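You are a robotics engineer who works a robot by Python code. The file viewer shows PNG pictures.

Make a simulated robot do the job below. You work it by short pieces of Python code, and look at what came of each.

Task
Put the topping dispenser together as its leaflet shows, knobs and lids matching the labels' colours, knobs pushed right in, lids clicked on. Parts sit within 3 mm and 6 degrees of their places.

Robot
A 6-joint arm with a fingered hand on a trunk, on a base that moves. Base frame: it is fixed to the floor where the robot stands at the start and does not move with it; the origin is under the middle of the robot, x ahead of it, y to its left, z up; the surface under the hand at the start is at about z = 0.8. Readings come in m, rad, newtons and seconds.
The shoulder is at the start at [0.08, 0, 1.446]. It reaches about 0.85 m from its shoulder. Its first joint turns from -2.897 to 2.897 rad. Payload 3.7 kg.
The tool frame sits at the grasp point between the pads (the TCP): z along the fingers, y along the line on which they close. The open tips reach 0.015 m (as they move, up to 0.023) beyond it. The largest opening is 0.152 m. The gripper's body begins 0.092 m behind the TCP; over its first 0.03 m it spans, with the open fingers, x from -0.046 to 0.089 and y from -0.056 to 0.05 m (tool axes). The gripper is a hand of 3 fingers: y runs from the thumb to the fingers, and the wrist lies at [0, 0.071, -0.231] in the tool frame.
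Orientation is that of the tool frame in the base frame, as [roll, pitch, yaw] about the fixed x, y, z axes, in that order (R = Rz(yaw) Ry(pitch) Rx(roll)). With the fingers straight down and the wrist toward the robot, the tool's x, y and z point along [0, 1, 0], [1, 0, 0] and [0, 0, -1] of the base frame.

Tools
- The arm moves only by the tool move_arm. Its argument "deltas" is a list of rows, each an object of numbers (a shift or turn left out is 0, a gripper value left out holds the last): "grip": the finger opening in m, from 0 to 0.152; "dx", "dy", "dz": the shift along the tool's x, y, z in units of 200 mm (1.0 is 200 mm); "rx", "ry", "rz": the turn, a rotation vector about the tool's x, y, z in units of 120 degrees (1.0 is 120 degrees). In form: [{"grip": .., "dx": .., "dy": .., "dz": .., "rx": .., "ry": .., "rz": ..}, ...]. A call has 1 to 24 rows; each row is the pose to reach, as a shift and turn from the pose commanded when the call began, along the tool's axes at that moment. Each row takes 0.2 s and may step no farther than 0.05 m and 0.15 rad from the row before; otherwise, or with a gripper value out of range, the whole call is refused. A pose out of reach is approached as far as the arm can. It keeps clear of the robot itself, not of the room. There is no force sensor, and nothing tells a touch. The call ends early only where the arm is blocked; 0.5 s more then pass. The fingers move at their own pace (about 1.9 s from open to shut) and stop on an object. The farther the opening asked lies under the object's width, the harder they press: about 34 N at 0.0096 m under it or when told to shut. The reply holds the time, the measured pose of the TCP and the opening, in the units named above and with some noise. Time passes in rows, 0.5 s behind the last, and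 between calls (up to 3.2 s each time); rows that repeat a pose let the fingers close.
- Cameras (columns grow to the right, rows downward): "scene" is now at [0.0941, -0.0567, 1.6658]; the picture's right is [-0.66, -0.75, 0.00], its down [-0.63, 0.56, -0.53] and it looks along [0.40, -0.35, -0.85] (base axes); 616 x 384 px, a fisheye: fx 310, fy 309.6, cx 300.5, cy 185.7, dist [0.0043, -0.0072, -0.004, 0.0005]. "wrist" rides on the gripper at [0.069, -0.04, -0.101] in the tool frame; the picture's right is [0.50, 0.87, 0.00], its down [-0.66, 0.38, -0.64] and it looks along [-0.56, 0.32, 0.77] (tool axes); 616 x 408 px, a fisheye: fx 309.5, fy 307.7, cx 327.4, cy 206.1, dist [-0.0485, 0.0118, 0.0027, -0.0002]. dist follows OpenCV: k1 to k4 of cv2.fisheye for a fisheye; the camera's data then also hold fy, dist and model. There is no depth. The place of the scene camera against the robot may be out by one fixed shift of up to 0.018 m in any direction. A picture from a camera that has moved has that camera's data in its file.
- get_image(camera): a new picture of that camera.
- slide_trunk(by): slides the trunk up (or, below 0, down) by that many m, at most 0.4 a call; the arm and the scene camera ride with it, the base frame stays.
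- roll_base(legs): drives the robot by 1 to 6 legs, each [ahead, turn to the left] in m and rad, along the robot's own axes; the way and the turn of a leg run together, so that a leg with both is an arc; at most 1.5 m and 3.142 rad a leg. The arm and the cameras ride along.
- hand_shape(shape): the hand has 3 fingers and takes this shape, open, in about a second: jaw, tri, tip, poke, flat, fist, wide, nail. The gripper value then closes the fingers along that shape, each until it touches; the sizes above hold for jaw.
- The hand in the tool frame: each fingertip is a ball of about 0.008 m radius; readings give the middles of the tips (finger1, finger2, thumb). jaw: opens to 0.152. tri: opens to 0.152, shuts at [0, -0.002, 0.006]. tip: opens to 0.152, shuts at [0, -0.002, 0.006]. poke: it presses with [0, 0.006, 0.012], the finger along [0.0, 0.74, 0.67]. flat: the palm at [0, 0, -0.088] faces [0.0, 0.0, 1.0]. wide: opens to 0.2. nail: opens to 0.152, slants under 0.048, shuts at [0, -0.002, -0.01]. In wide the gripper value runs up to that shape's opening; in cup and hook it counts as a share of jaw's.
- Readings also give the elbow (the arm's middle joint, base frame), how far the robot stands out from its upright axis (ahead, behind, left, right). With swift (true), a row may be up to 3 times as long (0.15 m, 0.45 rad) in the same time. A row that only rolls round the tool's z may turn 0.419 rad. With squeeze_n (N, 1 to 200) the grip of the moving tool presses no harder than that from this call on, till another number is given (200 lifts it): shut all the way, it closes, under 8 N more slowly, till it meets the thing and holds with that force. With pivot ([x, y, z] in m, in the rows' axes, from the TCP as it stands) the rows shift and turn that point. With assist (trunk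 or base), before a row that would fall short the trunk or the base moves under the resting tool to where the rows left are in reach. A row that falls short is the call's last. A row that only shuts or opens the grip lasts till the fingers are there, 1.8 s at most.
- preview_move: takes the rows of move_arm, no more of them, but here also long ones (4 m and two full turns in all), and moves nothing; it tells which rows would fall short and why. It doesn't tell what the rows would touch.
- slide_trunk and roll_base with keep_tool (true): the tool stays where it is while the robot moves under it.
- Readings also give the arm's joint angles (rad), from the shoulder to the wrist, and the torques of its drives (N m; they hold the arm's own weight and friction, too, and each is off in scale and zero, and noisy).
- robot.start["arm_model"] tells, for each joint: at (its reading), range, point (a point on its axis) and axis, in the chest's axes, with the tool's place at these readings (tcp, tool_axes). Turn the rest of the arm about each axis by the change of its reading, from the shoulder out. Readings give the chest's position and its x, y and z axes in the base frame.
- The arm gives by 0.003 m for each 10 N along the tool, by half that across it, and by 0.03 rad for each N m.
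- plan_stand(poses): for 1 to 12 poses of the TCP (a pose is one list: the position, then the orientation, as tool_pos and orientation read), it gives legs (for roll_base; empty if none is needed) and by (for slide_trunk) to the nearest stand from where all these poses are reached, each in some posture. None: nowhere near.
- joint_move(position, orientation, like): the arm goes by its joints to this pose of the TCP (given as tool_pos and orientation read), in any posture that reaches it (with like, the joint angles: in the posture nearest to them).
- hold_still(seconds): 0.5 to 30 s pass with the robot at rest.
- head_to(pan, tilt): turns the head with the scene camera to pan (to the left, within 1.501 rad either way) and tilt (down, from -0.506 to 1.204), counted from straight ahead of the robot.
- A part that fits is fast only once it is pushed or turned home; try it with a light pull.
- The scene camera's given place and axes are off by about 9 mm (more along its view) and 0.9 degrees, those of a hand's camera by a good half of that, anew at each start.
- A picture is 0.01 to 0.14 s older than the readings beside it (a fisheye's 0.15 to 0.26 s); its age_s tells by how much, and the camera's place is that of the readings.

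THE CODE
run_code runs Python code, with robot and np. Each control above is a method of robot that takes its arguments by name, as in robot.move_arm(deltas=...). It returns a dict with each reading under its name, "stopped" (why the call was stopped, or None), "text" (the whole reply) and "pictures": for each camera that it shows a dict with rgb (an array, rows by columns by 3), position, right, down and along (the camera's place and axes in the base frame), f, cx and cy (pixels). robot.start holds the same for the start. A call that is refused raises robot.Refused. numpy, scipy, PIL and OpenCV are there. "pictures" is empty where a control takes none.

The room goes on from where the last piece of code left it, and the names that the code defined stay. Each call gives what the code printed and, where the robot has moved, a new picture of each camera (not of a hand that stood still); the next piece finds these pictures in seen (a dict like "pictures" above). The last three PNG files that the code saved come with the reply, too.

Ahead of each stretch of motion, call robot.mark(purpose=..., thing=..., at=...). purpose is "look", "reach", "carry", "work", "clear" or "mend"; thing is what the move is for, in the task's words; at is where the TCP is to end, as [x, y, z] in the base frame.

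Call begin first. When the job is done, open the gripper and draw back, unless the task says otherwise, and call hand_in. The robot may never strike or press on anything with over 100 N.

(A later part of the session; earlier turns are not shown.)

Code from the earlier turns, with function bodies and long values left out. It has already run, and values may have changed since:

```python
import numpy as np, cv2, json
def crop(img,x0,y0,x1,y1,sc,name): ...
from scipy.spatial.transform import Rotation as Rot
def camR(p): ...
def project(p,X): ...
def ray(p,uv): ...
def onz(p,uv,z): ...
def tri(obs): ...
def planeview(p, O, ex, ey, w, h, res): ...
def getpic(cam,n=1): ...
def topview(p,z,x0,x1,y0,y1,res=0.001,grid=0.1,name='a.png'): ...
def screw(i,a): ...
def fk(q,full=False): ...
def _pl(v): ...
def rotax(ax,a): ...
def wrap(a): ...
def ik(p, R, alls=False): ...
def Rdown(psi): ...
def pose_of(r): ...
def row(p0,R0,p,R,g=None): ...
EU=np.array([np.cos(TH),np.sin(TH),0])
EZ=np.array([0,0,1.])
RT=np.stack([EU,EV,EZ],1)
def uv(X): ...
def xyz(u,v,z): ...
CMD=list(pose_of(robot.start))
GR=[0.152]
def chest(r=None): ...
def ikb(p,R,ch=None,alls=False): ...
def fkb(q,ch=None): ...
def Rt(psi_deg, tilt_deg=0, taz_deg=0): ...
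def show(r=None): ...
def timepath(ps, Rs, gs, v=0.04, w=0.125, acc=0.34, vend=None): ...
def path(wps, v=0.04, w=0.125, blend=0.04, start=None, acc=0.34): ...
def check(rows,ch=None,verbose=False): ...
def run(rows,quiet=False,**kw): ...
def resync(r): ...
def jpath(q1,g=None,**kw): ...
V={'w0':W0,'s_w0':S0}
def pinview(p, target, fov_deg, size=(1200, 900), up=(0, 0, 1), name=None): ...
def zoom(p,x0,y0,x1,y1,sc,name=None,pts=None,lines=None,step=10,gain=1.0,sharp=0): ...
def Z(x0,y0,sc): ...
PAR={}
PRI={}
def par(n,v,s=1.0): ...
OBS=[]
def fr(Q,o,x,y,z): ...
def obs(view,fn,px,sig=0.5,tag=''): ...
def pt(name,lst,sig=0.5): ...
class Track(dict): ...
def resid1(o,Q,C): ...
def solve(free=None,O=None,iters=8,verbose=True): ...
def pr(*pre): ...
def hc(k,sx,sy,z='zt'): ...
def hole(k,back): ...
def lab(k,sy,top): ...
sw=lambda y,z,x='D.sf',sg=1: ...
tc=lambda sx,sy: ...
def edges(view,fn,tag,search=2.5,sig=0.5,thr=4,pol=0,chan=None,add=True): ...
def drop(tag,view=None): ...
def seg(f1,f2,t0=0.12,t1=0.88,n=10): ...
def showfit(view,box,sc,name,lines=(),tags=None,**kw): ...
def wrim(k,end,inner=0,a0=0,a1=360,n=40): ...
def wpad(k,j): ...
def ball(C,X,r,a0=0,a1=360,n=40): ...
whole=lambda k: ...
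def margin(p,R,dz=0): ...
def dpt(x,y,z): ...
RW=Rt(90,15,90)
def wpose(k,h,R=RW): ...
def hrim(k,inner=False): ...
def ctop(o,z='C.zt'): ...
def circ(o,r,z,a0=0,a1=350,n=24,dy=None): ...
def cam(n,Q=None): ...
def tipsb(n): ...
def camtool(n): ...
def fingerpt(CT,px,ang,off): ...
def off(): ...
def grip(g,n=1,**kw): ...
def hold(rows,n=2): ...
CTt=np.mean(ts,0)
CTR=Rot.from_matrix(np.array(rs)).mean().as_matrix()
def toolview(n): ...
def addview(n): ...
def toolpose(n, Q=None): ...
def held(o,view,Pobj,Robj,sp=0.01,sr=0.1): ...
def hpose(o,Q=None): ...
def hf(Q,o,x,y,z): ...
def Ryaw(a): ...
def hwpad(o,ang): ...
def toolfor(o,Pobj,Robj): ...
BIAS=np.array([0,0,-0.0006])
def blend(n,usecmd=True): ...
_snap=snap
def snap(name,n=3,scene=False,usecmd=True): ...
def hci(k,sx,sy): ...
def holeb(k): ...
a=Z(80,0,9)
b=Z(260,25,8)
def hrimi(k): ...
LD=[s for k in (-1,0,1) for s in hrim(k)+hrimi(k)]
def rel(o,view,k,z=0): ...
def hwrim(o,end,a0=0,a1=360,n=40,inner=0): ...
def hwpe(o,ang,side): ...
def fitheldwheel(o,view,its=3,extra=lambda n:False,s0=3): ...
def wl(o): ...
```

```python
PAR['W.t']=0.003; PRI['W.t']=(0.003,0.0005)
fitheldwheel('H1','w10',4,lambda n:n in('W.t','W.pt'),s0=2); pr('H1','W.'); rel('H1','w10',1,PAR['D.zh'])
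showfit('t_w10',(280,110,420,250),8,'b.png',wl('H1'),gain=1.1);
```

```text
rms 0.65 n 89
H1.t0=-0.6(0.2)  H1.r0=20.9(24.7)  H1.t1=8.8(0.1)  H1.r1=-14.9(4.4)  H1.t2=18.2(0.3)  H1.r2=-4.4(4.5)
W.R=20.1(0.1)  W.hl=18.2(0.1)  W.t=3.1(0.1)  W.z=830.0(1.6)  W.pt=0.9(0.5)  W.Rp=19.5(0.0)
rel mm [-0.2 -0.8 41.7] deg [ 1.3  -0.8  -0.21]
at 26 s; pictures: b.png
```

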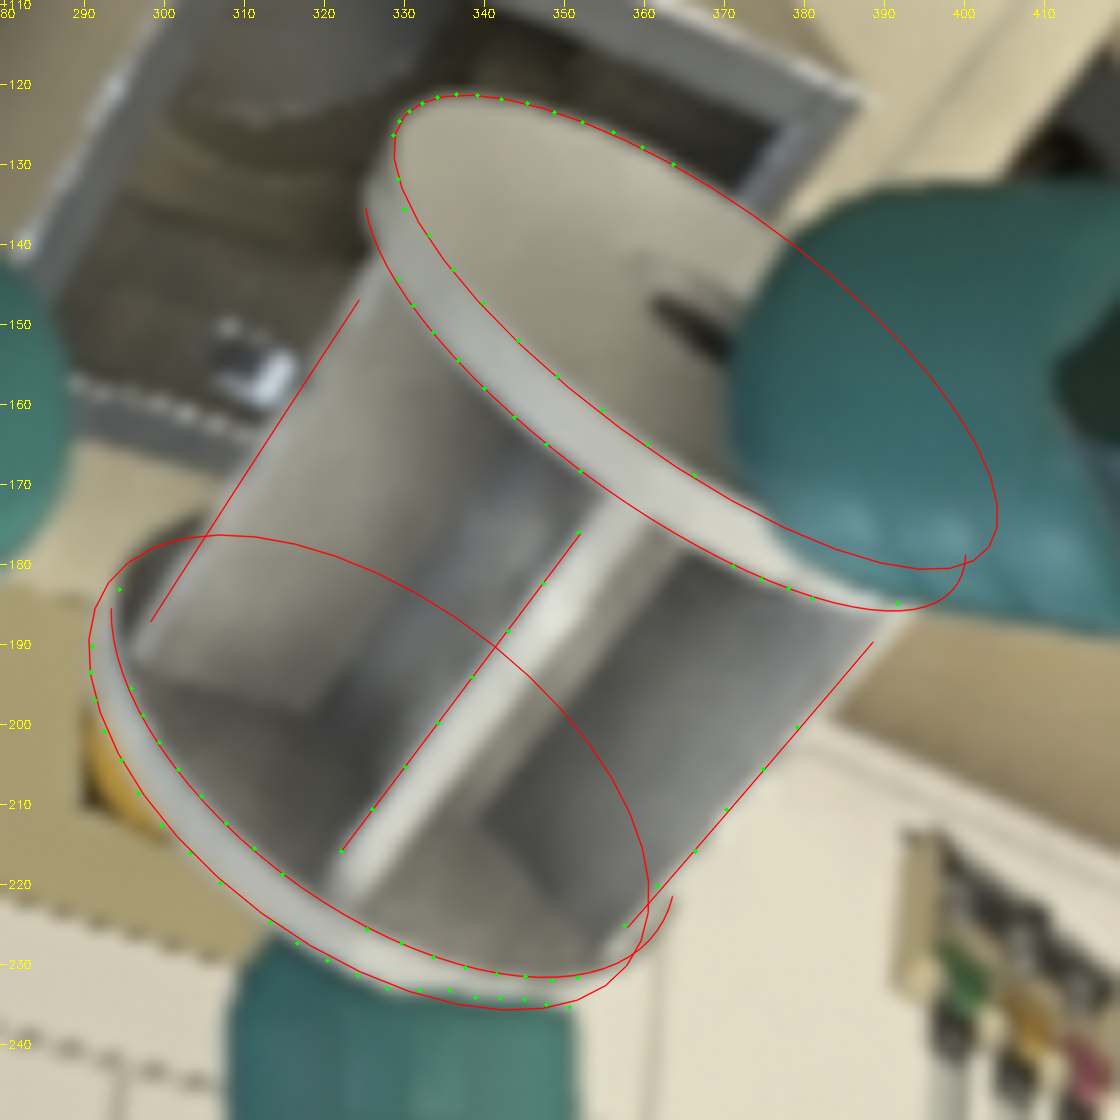

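```python
def aim(o,view,Pobj,Robj=None):
    # command that brings held thing o to the pose, given the measured view (taken at V[view]['cmd'])
    P,R=toolpose(view); t,Rh=hpose(o); Pc,Rc=V[view]['cmd']
    Rn=R if Robj is None else Robj@Rh.T; Pn=Pobj-Rn@t
    return Pc+(Pn-P),Rn@R.T@Rc
def wheelR(o,view):
    P,R=toolpose(view); t,Rh=hpose(o); Ro=R@Rh; ax=Ryaw(PAR['D.a'])[:,0]; return Rot.from_rotvec(np.cross(Ro[:,0],ax)).as_matrix()@Ro
p,R=aim('H1','w10',dpt(0,PAR['D.pitch'],PAR['D.zh']+0.0305),wheelR('H1','w10'))
rows=hold(path([(p,R)],v=0.01),2); check(rows); run(rows); snap('w11',4)
def housefit(view,ks,search=1.8):
    drop('Dv',view)
    for k in ks:
        pass
fitheldwheel('H1','w11',3,s0=2); rel('H1','w11',1,PAR['D.zh'])
showfit('w11',(70,0,440,230),4,'a.png',LD,sharp=0.5);
```

```text
rows 6 min margin 0.24 max joint step 0.02 lowest elbow 1.19 end q [ 0.04  0.49  1.36 -0.43 -1.74 -1.9 ]
t 26.9 uvz [ 0.6842 -0.2933  0.9889] psi 89.7 zdir [-0.01   0.259 -0.966] w 0.0385 stopped None
   meas-cmd mm [ 0.2 -0.4 -1. ] deg [-0.02 -0.17 -0.34] q [0.037, 0.49, 0.0, 1.361, -0.433, -1.74, -1.892] tq [0.02, 12.82, -0.28, 4.47, -0.31, 0.01, -0.14] chest z 1.4759
   tips [[0.0238, 0.0141, 0.0056], [-0.0244, 0.0139, 0.0064], [-0.0004, -0.028, 0.0055]]
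rms 0.68 n 89
rel mm [ 1.8  1.1 30.2] deg [1.26 0.22 0.37]
at 27 s; pictures: scene, wrist, a.png
```

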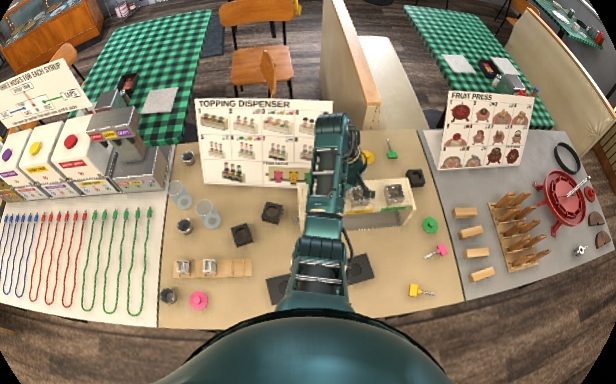

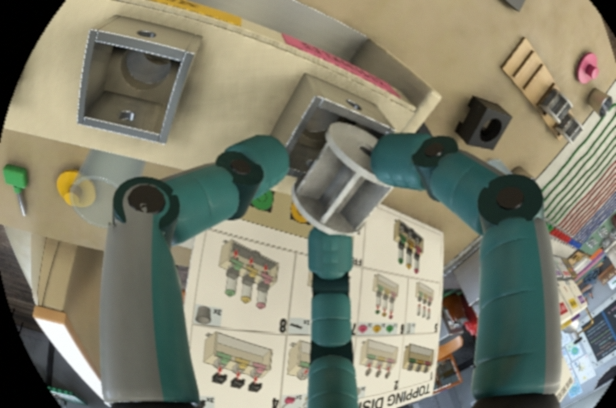

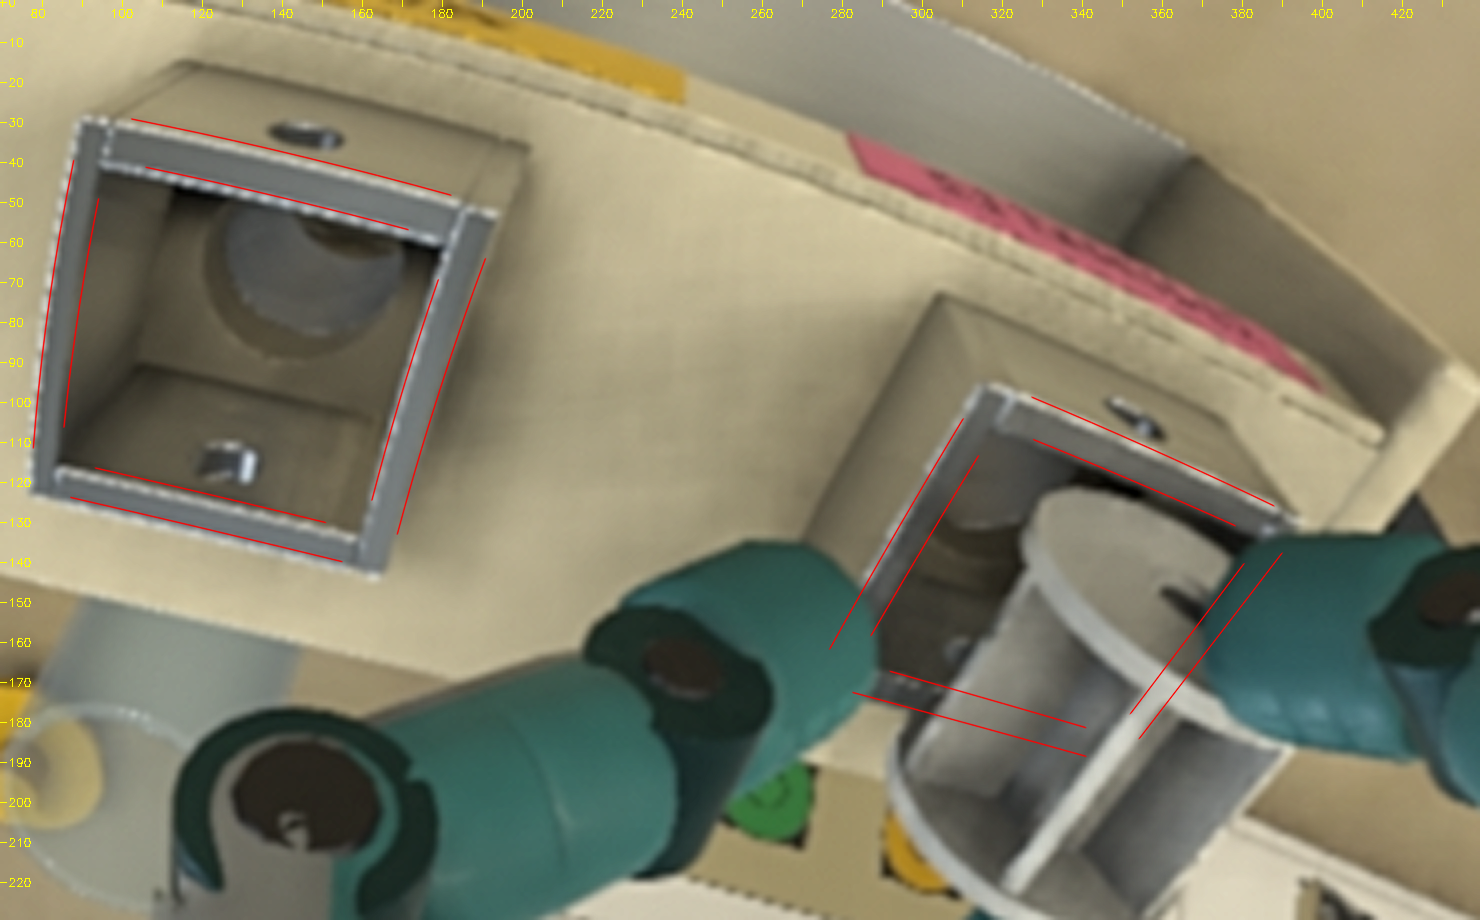

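```python
def samp(img,m): return cv2.remap(img,m[...,0].astype(np.float32),m[...,1].astype(np.float32),cv2.INTER_CUBIC)
def match(ref,view,Xr,Xv,nrm=(0,0,1),half=7,search=4,minc=0.85):
    Cr,Cv=cam(ref),cam(view); q=project(Cv,Xv); qr=project(Cr,Xr); H=V[view]['rgb'].shape[0]
    for z in (q,qr):
        if not(half+1<z[0]<615-half and half+1<z[1]<H-1-half): return None
    k=4; g=np.arange(-half*k,half*k+1)/k; G=np.stack(np.meshgrid(g,g),-1)
    d=ray(Cv,q+G); nrm=np.array(nrm,float); X=Cv['position']+d*(((Xv-Cv['position'])@nrm)/(d@nrm))[...,None]
    T=samp(V[ref]['rgb'].astype(np.float32),project(Cr,X-Xv+Xr))
    g=np.arange(-(half+search)*k,(half+search)*k+1)/k; I=samp(V[view]['rgb'].astype(np.float32),q+np.stack(np.meshgrid(g,g),-1))
    c=cv2.matchTemplate(I,T,cv2.TM_CCOEFF_NORMED); j,i=np.unravel_index(c.argmax(),c.shape)
    if c.max()<minc or min(i,j)==0 or max(i,j)==c.shape[0]-1: return None
    sx=0.5*(c[j,i-1]-c[j,i+1])/(c[j,i-1]-2*c[j,i]+c[j,i+1]); sy=0.5*(c[j-1,i]-c[j+1,i])/(c[j-1,i]-2*c[j,i]+c[j+1,i])
    return q+np.array([i+sx,j+sy])/k-search,c.max()
def hmid(k,sx,sy): return lambda Q:fr(Q,'D',sx*(Q['D.ha']-Q['D.tu']/2),k*Q['D.pitch']+sy*(Q['D.hb']-Q['D.tv']/2),Q['D.zt'])
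def dfeats(k):
    F=[(hmid(k,sx,sy),EZ) for sx in(-1,1) for sy in(-1,1)]+[(hole(k,0),EU),(holeb(k),EU),(hc(k,-1,-1,'zd'),EZ),(hc(k,-1,1,'zd'),EZ)]
    return F
def register(view,refs,ks=(-1,0,1),search=4,loose=0.0015,extra=(),minc=0.85):
    addview(view)
    for i in range(3): PRI[f'{view}.t{i}']=(0,loose)
    for it in range(2):
        drop('Dm',view); nn=0
        for k in ks:
            for j,(fn,nrm) in enumerate(dfeats(k)):
                best=None
                for ref,kr in refs:
                    m=match(ref,view,dfeats(kr)[j][0](PAR),fn(PAR),nrm,search=search if it==0 else 2,minc=minc)
                    if m and (best is None or m[1]>best[1]): best=m
                if best: obs(view,fn,best[0],0.35 if j<4 else 0.6,'Dm'); nn+=1
        for fn,nrm,ref in extra:
            m=match(ref,view,fn(PAR),fn(PAR),nrm,search=search if it==0 else 2,minc=minc)
            if m: obs(view,fn,m[0],0.6,'Dm'); nn+=1
        solve(lambda n:n.startswith(view+'.'),[o for o in OBS if o['view']==view],verbose=it==1)
    pr(view+'.')
EX=[(lab(1,-1,1),EU,'w10'),(lab(1,1,1),EU,'w10'),(sw('D.so','D.zd'),EZ,'w10'),(lambda Q:fr(Q,'CB',0,0,Q['C.zt']),EZ,'w10')]
register('w11',[('w10',0),('w10',1)],extra=EX); rel('H1','w11',1,PAR['D.zh'])
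showfit('w11',(70,0,440,230),4,'a.png',LD,sharp=0.5);
```

```text
rms 0.4 n 32
w11.t0=-0.4(0.1)  w11.r0=1.5(1.1)  w11.t1=0.3(0.1)  w11.r1=-0.6(1.4)  w11.t2=-0.1(0.2)  w11.r2=-1.6(0.9)
rel mm [ 1.4  1.3 30.2] deg [1.35 0.21 0.27]
at 27 s; pictures: a.png
```

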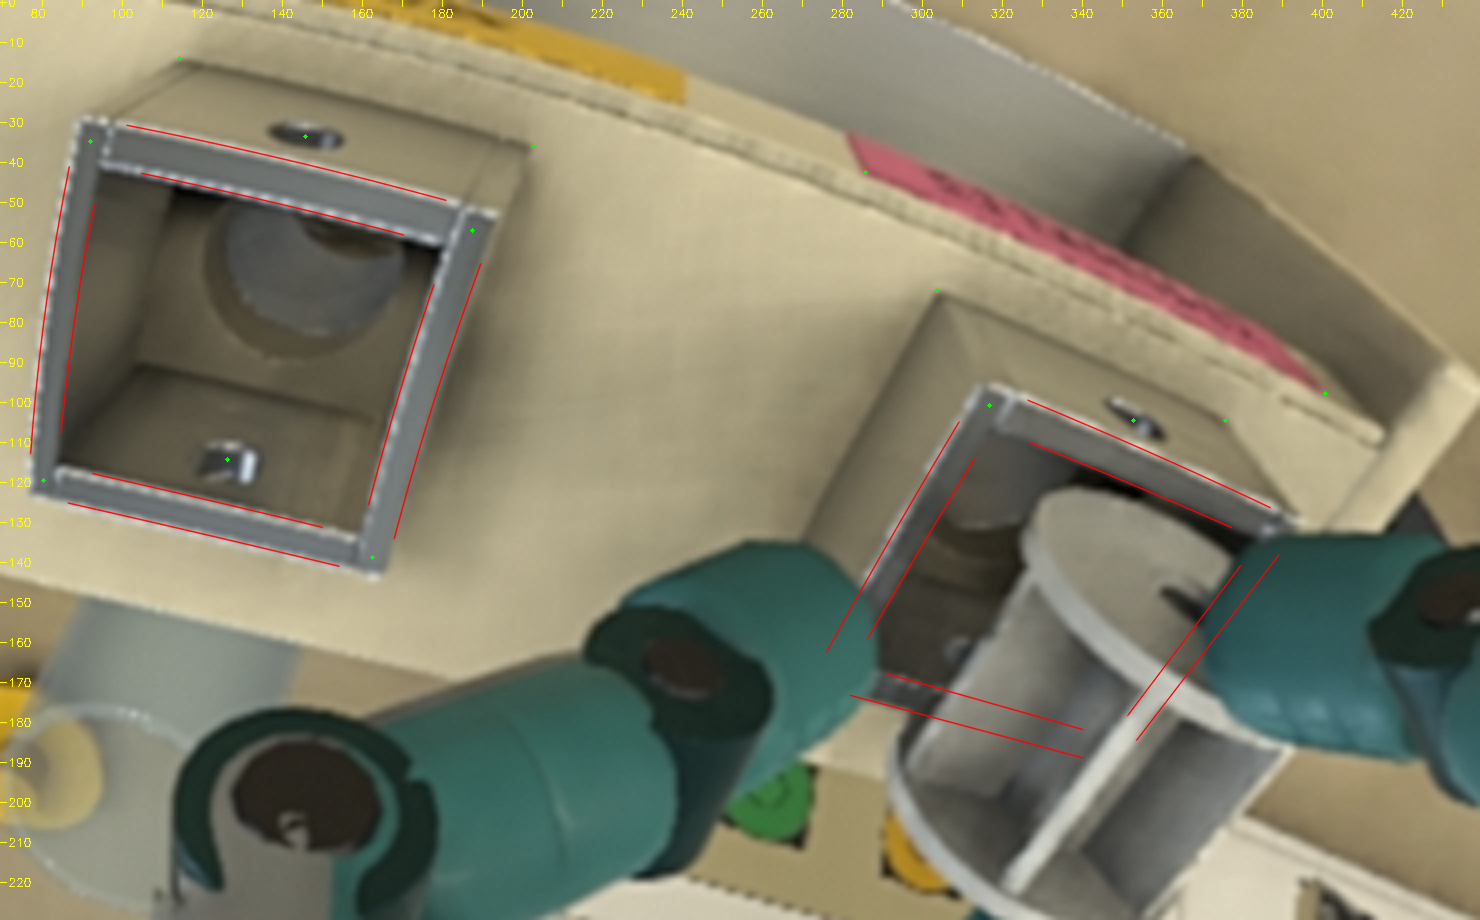

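```python
def trk(n):
    P,R=toolpose(n); Pc,Rc=V[n]['cmd']; print(n,'true-cmd',np.round((P-Pc)@RT*1000,2),np.round(Rot.from_matrix(R@Rc.T).as_rotvec()@RT*1000,1))
for n in ('w6','w10','w11'): trk(n)
p,R=aim('H1','w11',dpt(0,PAR['D.pitch'],PAR['D.zh']+0.0297))
rows=hold(path([(p,R)],v=0.01),2); run(rows); snap('w12',4)
fitheldwheel('H1','w12',2,s0=2); register('w12',[('w10',0),('w10',1)],extra=EX); rel('H1','w12',1,PAR['D.zh']); trk('w12')
```

```text
w6 true-cmd [ 0.51  0.3  -1.17] [0.  0.2 0. ]
w10 true-cmd [-1.2  -0.66 -0.22] [ 2.1  1.5 -2.9]
w11 true-cmd [ 0.06  0.66 -0.8 ] [ 1.8 -2.5 -6. ]
t 27.9 uvz [ 0.6814 -0.293   0.9881] psi 89.7 zdir [-0.008  0.259 -0.966] w 0.0381 stopped None
   meas-cmd mm [-1.2  1.1 -1.3] deg [-0.02 -0.29 -0.34] q [0.042, 0.483, 0.0, 1.37, -0.433, -1.742, -1.897] tq [0.27, 13.34, -0.36, 4.51, -0.34, 0.05, -0.05] chest z 1.4759
   tips [[0.0238, 0.0141, 0.0056], [-0.0244, 0.0139, 0.0064], [-0.0004, -0.028, 0.0055]]
rms 0.7 n 88
rms 0.44 n 32
w12.t0=-0.1(0.1)  w12.r0=0.9(1.1)  w12.t1=-0.2(0.1)  w12.r1=-0.5(1.4)  w12.t2=0.0(0.2)  w12.r2=-1.9(0.9)
rel mm [-0.7 -0.3 29.1] deg [ 1.02 -0.06 -0.51]
w12 true-cmd [-0.55  0.32 -1.03] [ 0.9 -3.7 -6.1]
at 28 s; pictures: scene, wrist
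```

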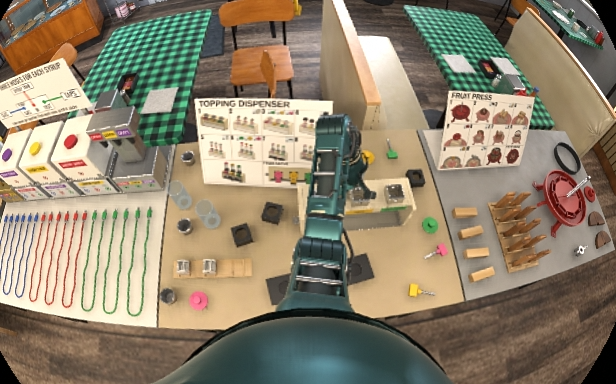

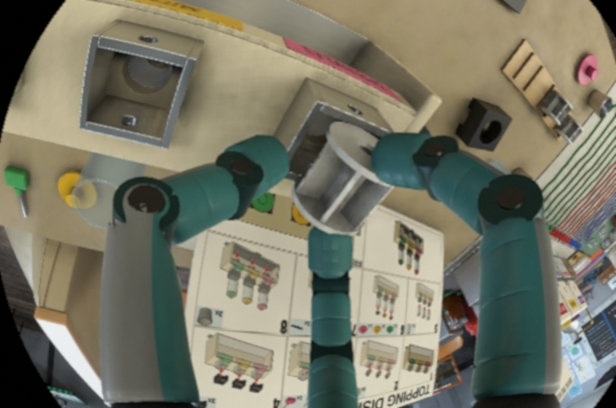

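```python
p,R=aim('H1','w12',dpt(-0.0003,PAR['D.pitch'],PAR['D.zh']+0.021))
rows=hold(path([(p,R)],v=0.004),1); run(rows); snap('w13',4); pr('H1')
fitheldwheel('H1','w13',3,s0=3); register('w13',[('w10',0),('w10',1),('w12',0)],extra=EX); rel('H1','w13',1,PAR['D.zh']); trk('w13'); pr('H1')
showfit('w13',(250,60,440,250),6,'a.png',LD,sharp=0.5);
```

```text
t 29.4 uvz [ 0.6834 -0.2933  0.9831] psi 89.7 zdir [-0.008  0.261 -0.965] w 0.0378 stopped None
   meas-cmd mm [0.3 0.6 1.9] deg [ 0.09 -0.29 -0.34] q [0.042, 0.489, 0.0, 1.344, -0.429, -1.721, -1.887] tq [0.05, 11.18, -0.55, 3.49, -0.4, -0.02, -0.13] chest z 1.4764
   tips [[0.0228, 0.0127, 0.0061], [-0.0244, 0.0139, 0.0064], [-0.0004, -0.028, 0.0055]]
H1.t0=-0.6(0.2)  H1.r0=17.2(6.8)  H1.t1=8.8(0.1)  H1.r1=-10.7(3.7)  H1.t2=18.2(0.2)  H1.r2=-10.2(4.4)
rms 1.31 n 63
rms 0.48 n 32
w13.t0=-0.1(0.1)  w13.r0=1.9(1.1)  w13.t1=-0.3(0.1)  w13.r1=-0.2(1.4)  w13.t2=0.7(0.2)  w13.r2=-1.8(0.9)
rel mm [-0.8 -0.6 27.3] deg [3.62 0.61 1.06]
w13 true-cmd [0.65 0.14 2.17] [ 3.4 -3.9 -6.4]
H1.t0=1.2(0.3)  H1.r0=60.0(7.9)  H1.t1=9.2(0.1)  H1.r1=1.2(5.3)  H1.t2=15.2(0.3)  H1.r2=17.7(5.1)
at 29 s; pictures: scene, wrist, a.png
```

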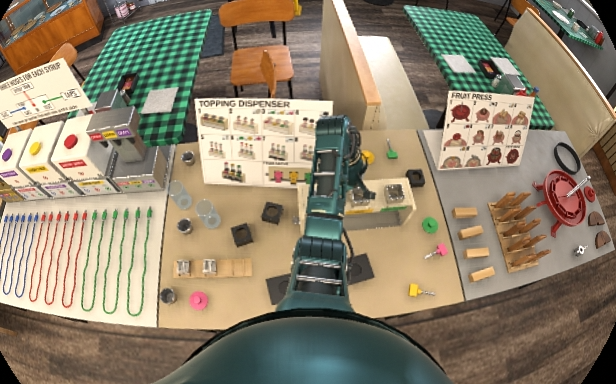

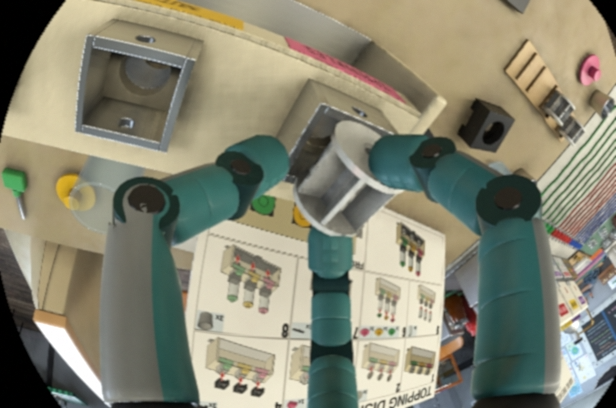

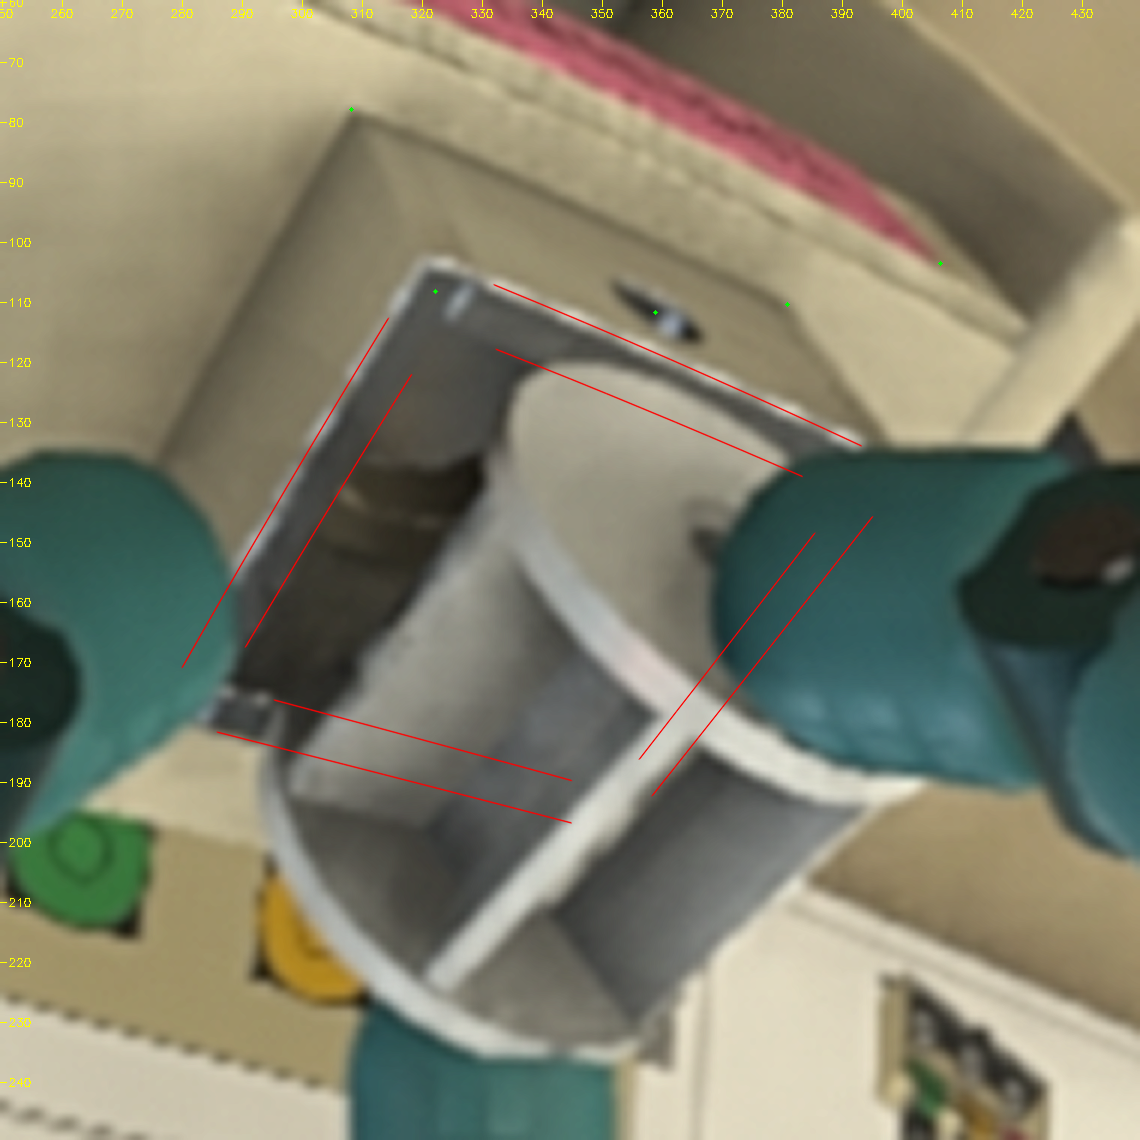

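```python
robot.mark(purpose='mend',thing='first wheel, caught on the housing wall',at=(CMD[0]+[0,0,0.009]).tolist())
rows=hold(path([(CMD[0]+[0,0,0.0095],CMD[1])],v=0.006),2); run(rows); snap('w14',4)
fitheldwheel('H1','w14',5,s0=4); register('w14',[('w10',0),('w10',1),('w12',0)],extra=EX); rel('H1','w14',1,PAR['D.zh']); trk('w14'); pr('H1')
showfit('t_w14',(280,90,420,250),7,'b.png',wl('H1'),gain=1.1);
```

```text
t 30.9 uvz [ 0.6819 -0.2933  0.9901] psi 89.7 zdir [-0.008  0.259 -0.966] w 0.0368 stopped None
   meas-cmd mm [-1.1  0.6 -0.6] deg [-0.02 -0.29 -0.34] q [0.04, 0.485, 0.0, 1.377, -0.433, -1.751, -1.899] tq [0.44, 13.29, -0.19, 4.45, -0.31, -0.02, -0.07] chest z 1.4764
   tips [[0.0228, 0.0127, 0.0061], [-0.0233, 0.0131, 0.0056], [-0.0004, -0.028, 0.0055]]
rms 0.57 n 88
rms 0.35 n 32
w14.t0=-0.0(0.1)  w14.r0=1.0(1.1)  w14.t1=0.3(0.1)  w14.r1=-0.4(1.4)  w14.t2=-0.2(0.2)  w14.r2=-1.7(0.9)
rel mm [-3.3  0.2 32.9] deg [ 0.92  4.68 -1.24]
w14 true-cmd [-0.89  1.01 -0.77] [ 1.7 -4.  -5.8]
H1.t0=2.1(0.2)  H1.r0=14.8(6.6)  H1.t1=8.9(0.1)  H1.r1=72.3(3.4)  H1.t2=16.1(0.2)  H1.r2=-23.4(4.2)
at 31 s; pictures: scene, wrist, b.png
```

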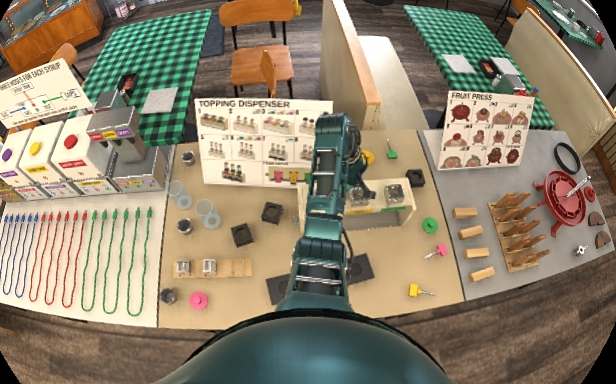

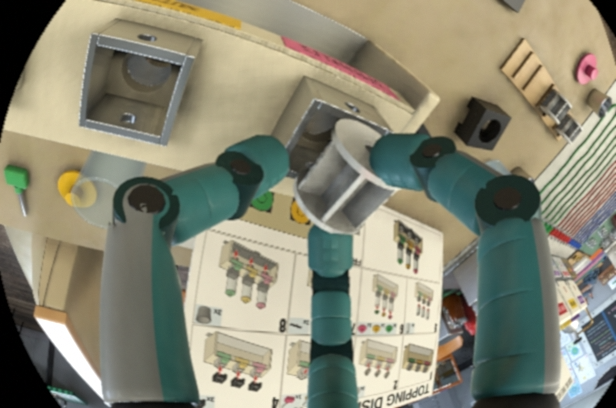

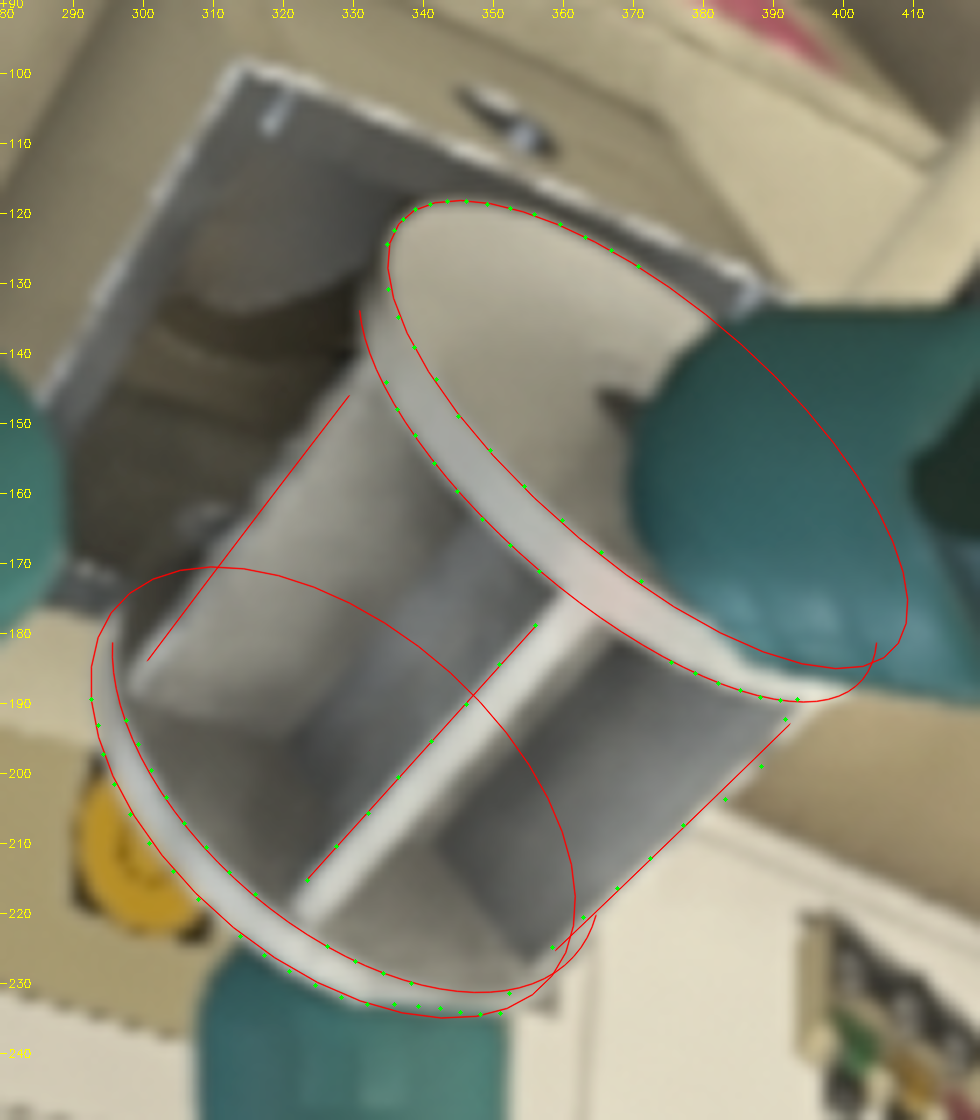

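```python
def dipin(o,view,k,steps):
    # steps: (u of the back disk's lowest outer point from the back wall, its height over the rim, pitch deg)
    P,R=toolpose(view); t,Rh=hpose(o); Rd=Ryaw(PAR['D.a']); R0=wheelR(o,view); ub=PAR['D.ha']-PAR['D.tu']; out=[]
    for du,dz,pit in steps:
        Rp=rotax(Rd[:,1],np.radians(pit)); B=dpt(ub+du,k*PAR['D.pitch'],PAR['D.zt']+dz)
        c=B-Rp@Rd@np.array([PAR['W.hl'],0,-PAR['W.R']]); p,Rr=aim(o,view,c,Rp@R0); out.append((p,Rr,GR[0]))
    return out
steps=[(-0.003,0.003,5.5),(-0.002,0.002,6.5),(-0.0017,0.0,6.5),(-0.0015,-0.002,6.5),(-0.0005,-0.0022,6.5),(0.0005,-0.0022,6.5),(0.0005,-0.0035,6),(0.0004,-0.005,5),(0.0002,-0.0065,3.5),(0,-0.008,2),(-0.0002,-0.009,1)]
rows=hold(dipin('H1','w14',1,steps),1); check(rows)
robot.mark(purpose='carry',thing='first wheel',at=rows[-1][0].tolist())
run(rows); snap('w15',4)
fitheldwheel('H1','w15',4,s0=3); register('w15',[('w10',0),('w10',1),('w12',0)],extra=EX); rel('H1','w15',1,PAR['D.zh']); trk('w15'); pr('H1')
showfit('w15',(250,60,440,250),6,'a.png',LD,sharp=0.5);
```

```text
rows 12 min margin 0.27 max joint step 0.04 lowest elbow 1.18 end q [ 0.05  0.45  1.39 -0.41 -1.66 -1.89]
t 33.7 uvz [ 0.6862 -0.2929  0.9797] psi 92.0 zdir [ 0.04   0.254 -0.966] w 0.0369 stopped None
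   meas-cmd mm [-0.1  1.2  1.2] deg [-0.29  0.18 -0.12] q [0.044, 0.447, 0.0, 1.398, -0.417, -1.672, -1.894] tq [0.41, 13.24, -0.04, 4.42, -0.28, 0.22, -0.09] chest z 1.4764
   tips [[0.0228, 0.0127, 0.0061], [-0.0237, 0.0146, 0.0066], [-0.0004, -0.028, 0.0055]]
rms 0.58 n 82
rms 0.46 n 28
w15.t0=-0.6(0.1)  w15.r0=1.4(1.1)  w15.t1=-0.1(0.1)  w15.r1=-0.1(1.4)  w15.t2=0.2(0.2)  w15.r2=-0.0(0.9)
rel mm [ 1.6 -0.2 21.3] deg [-1.76  2.31  0.67]
w15 true-cmd [-0.79  0.52  0.99] [-2.   2.5 -1.6]
H1.t0=1.0(0.3)  H1.r0=-27.4(6.5)  H1.t1=9.0(0.1)  H1.r1=89.3(4.5)  H1.t2=17.2(0.3)  H1.r2=-14.4(4.5)
at 34 s; pictures: scene, wrist, a.png
```

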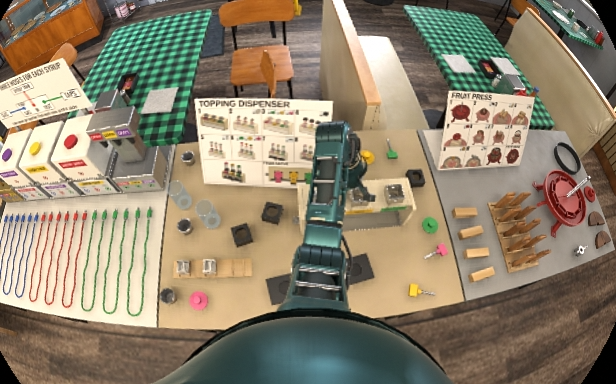

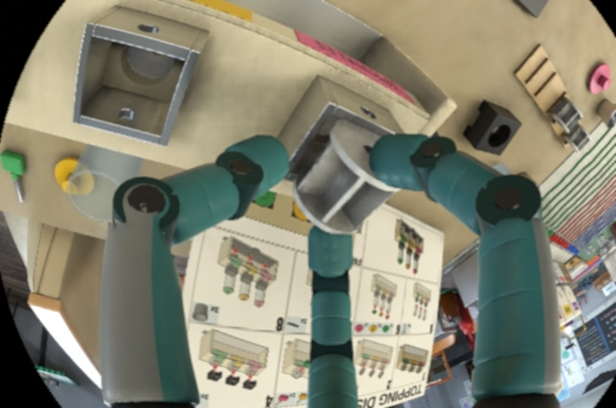

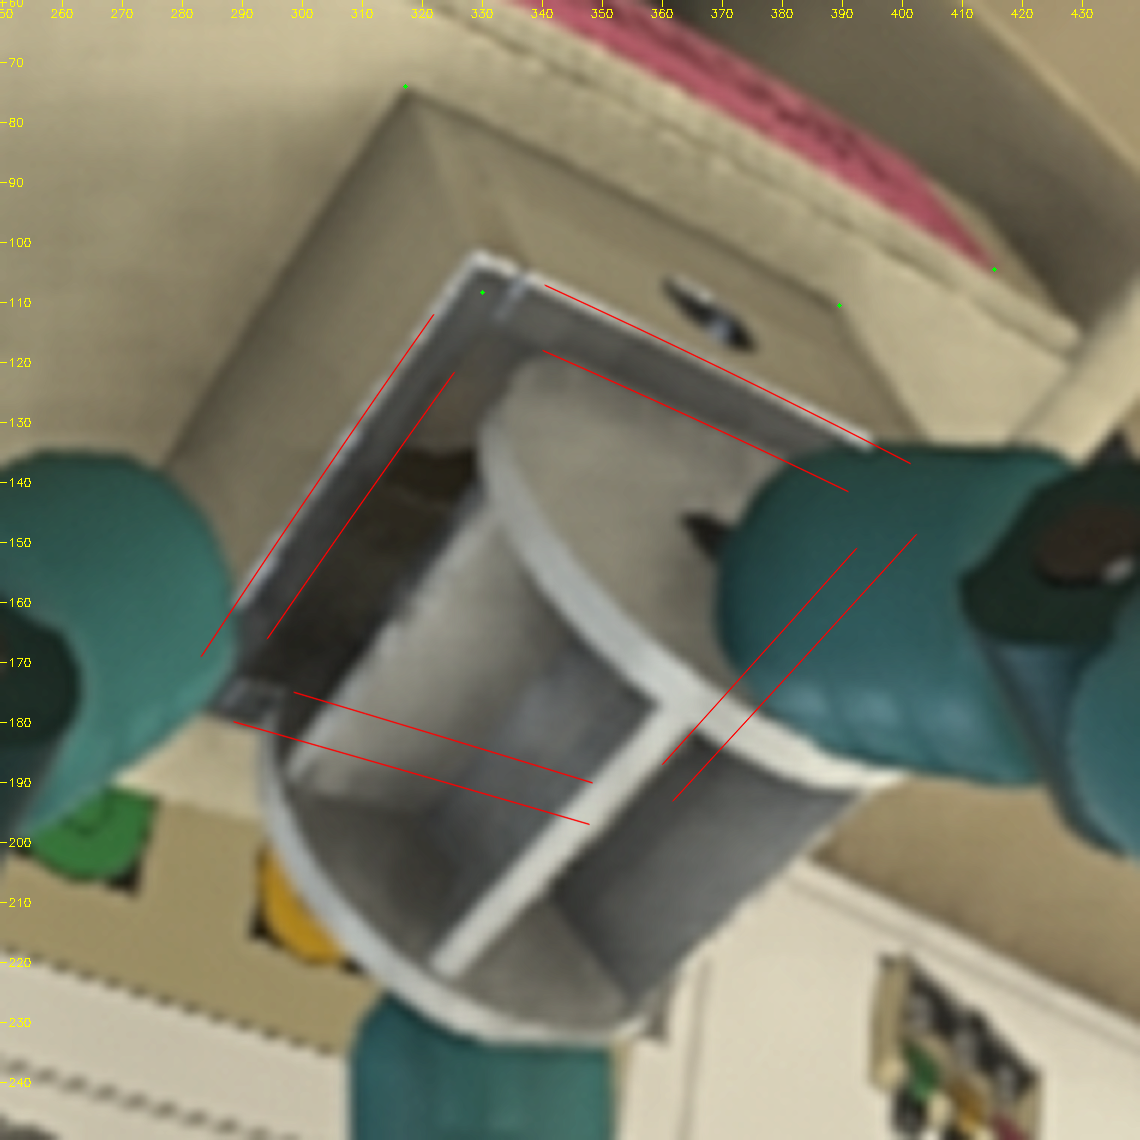

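```python
R0=wheelR('H1','w15'); Rd=Ryaw(PAR['D.a']); Rp=rotax(Rd[:,1],np.radians(0.7))
p,R=aim('H1','w15',dpt(0.0008,PAR['D.pitch'],PAR['D.zh']+0.0075),Rp@R0)
rows=hold(path([(p,R)],v=0.005),1); check(rows); run(rows); snap('w16',4)
register('w16',[('w10',0),('w10',1),('w15',0)],extra=EX); rel('H1','w16',1,PAR['D.zh']); trk('w16')
showfit('w16',(250,60,440,250),6,'a.png',LD,sharp=0.5);
```

```text
rows 7 min margin 0.35 max joint step 0.01 lowest elbow 1.18 end q [ 0.05  0.42  1.39 -0.4  -1.61 -1.86]
t 35.4 uvz [ 0.6839 -0.2943  0.9659] psi 91.5 zdir [ 0.074  0.261 -0.963] w 0.0385 stopped None
   meas-cmd mm [-1.  -0.3  1.2] deg [ 0.22  0.04 -0.43] q [0.054, 0.414, 0.0, 1.396, -0.403, -1.616, -1.859] tq [0.58, 11.99, -0.39, 4.13, -0.31, 0.26, -0.06] chest z 1.4764
   tips [[0.0241, 0.0134, 0.006], [-0.0238, 0.0134, 0.0062], [-0.0004, -0.028, 0.0055]]
rms 1.11 n 32
  off w16 Dm [1.8 1.5]
w16.t0=0.2(0.1)  w16.r0=1.6(1.1)  w16.t1=-0.3(0.1)  w16.r1=0.7(1.3)  w16.t2=0.6(0.1)  w16.r2=1.0(0.9)
rel mm [ 1.5 -0.6  7.5] deg [-1.47  0.62 -0.1 ]
w16 true-cmd [-0.19 -0.19  0.93] [ 3.1  1.  -3.7]
at 35 s; pictures: scene, wrist, a.png
```

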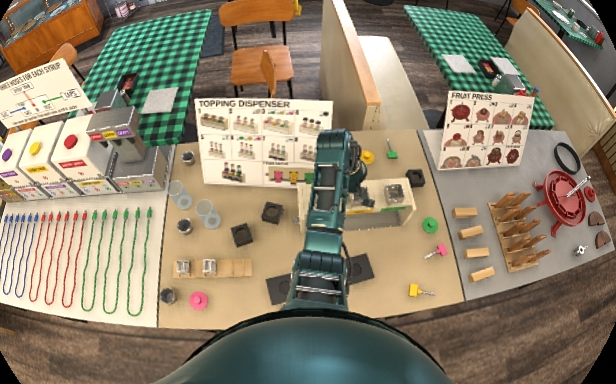

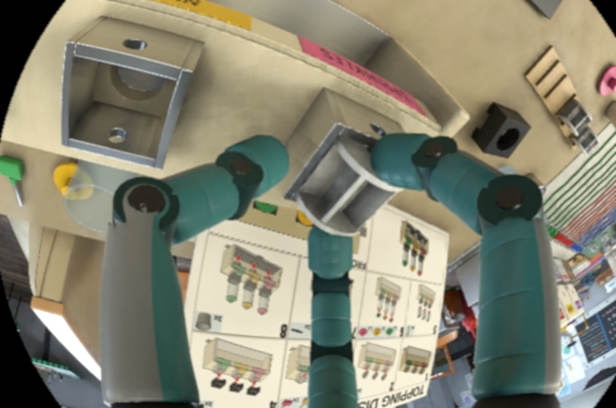

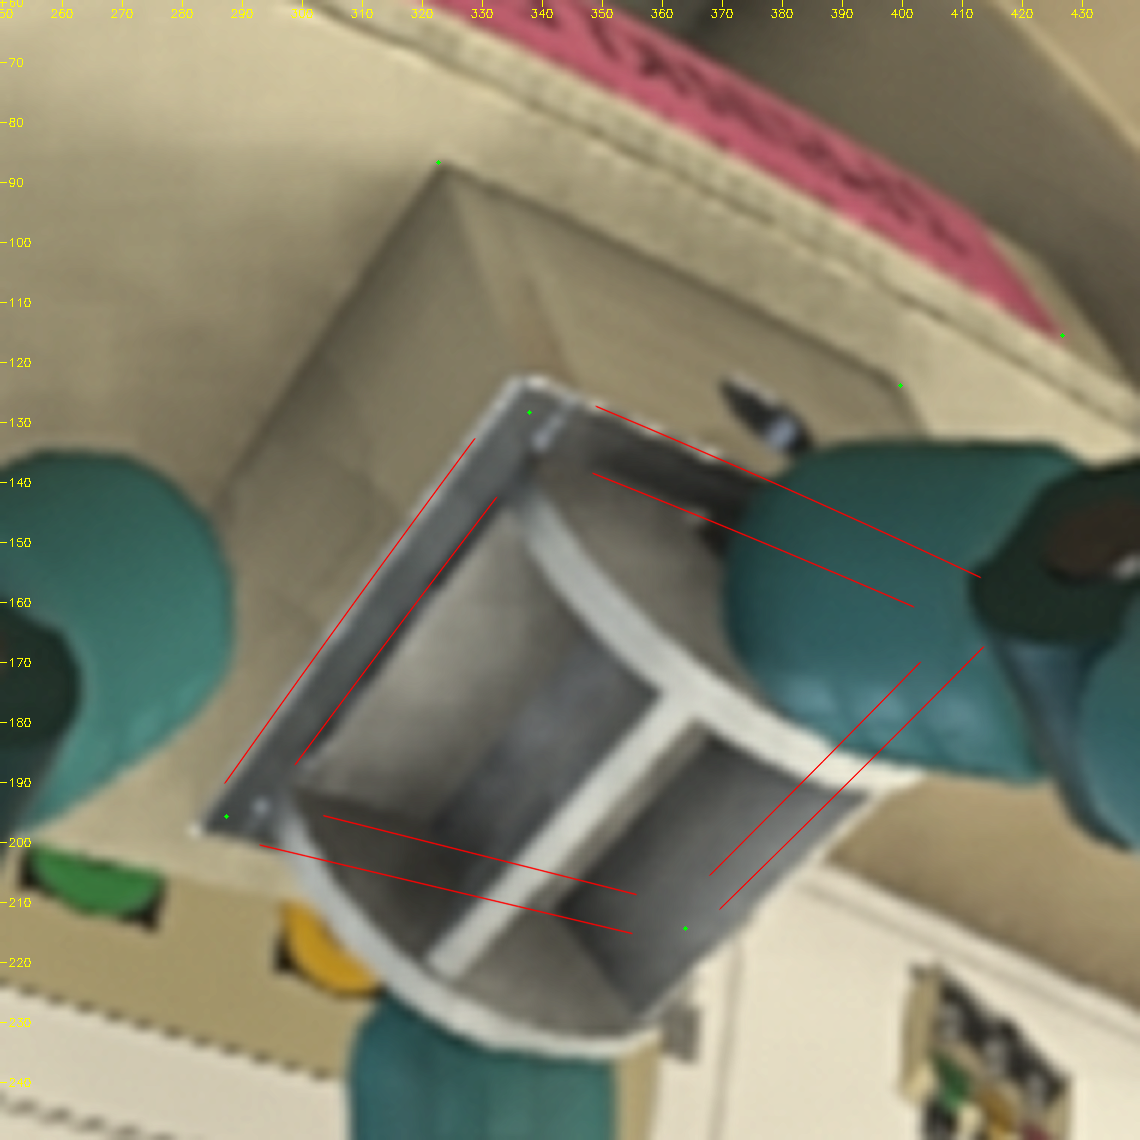

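```python
robot.mark(purpose='clear',thing='first wheel',at=(CMD[0]+[0,0,0.04]).tolist())
rows=[(CMD[0],CMD[1],0.05),(CMD[0],CMD[1],0.06),(CMD[0]+[0,0,0.001],CMD[1],0.066)]
rows+=path([(CMD[0]+[0,0,0.035],RW,0.068)],start=rows[-1],v=0.02); rows=hold(rows,1); check(rows); run(rows); snap('w17',4)
register('w17',[('w10',0),('w10',1),('w15',0)],extra=EX); trk('w17')
def swr(k,end,a0=-70,a1=70):
    a=np.radians(np.linspace(a0,a1,20)); return lambda Q:fr(Q,'D',end*Q['W.hl'],k*Q['D.pitch']+Q['W.R']*np.sin(a),Q['D.zh']+Q['W.R']*np.cos(a))
showfit('w17',(250,40,420,200),7,'a.png',LD+[swr(1,1),swr(1,-1)],sharp=0.5);
```

```text
rows 9 min margin 0.24 max joint step 0.05 lowest elbow 1.18 end q [ 0.04  0.49  1.4  -0.43 -1.77 -1.91]
t 38.2 uvz [ 0.6846 -0.2944  1.0001] psi 89.8 zdir [ 0.001  0.257 -0.966] w 0.0658 stopped None
   meas-cmd mm [-0.3 -0.4  0.4] deg [-0.13  0.   -0.18] q [0.042, 0.49, 0.0, 1.405, -0.436, -1.772, -1.911] tq [0.7, 12.4, -0.45, 4.37, -0.29, 0.13, -0.07] chest z 1.4759
   tips [[0.0357, 0.0209, 0.0058], [-0.0358, 0.0213, 0.0057], [-0.0006, -0.0424, 0.0051]]
rms 0.54 n 32
w17.t0=0.2(0.1)  w17.r0=0.2(1.3)  w17.t1=0.1(0.1)  w17.r1=-0.2(1.4)  w17.t2=1.0(0.2)  w17.r2=-0.9(0.9)
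w17 true-cmd [-0.07 -0.19  1.64] [-0.8 -0.3 -2.6]
at 38 s; pictures: scene, wrist, a.png
```

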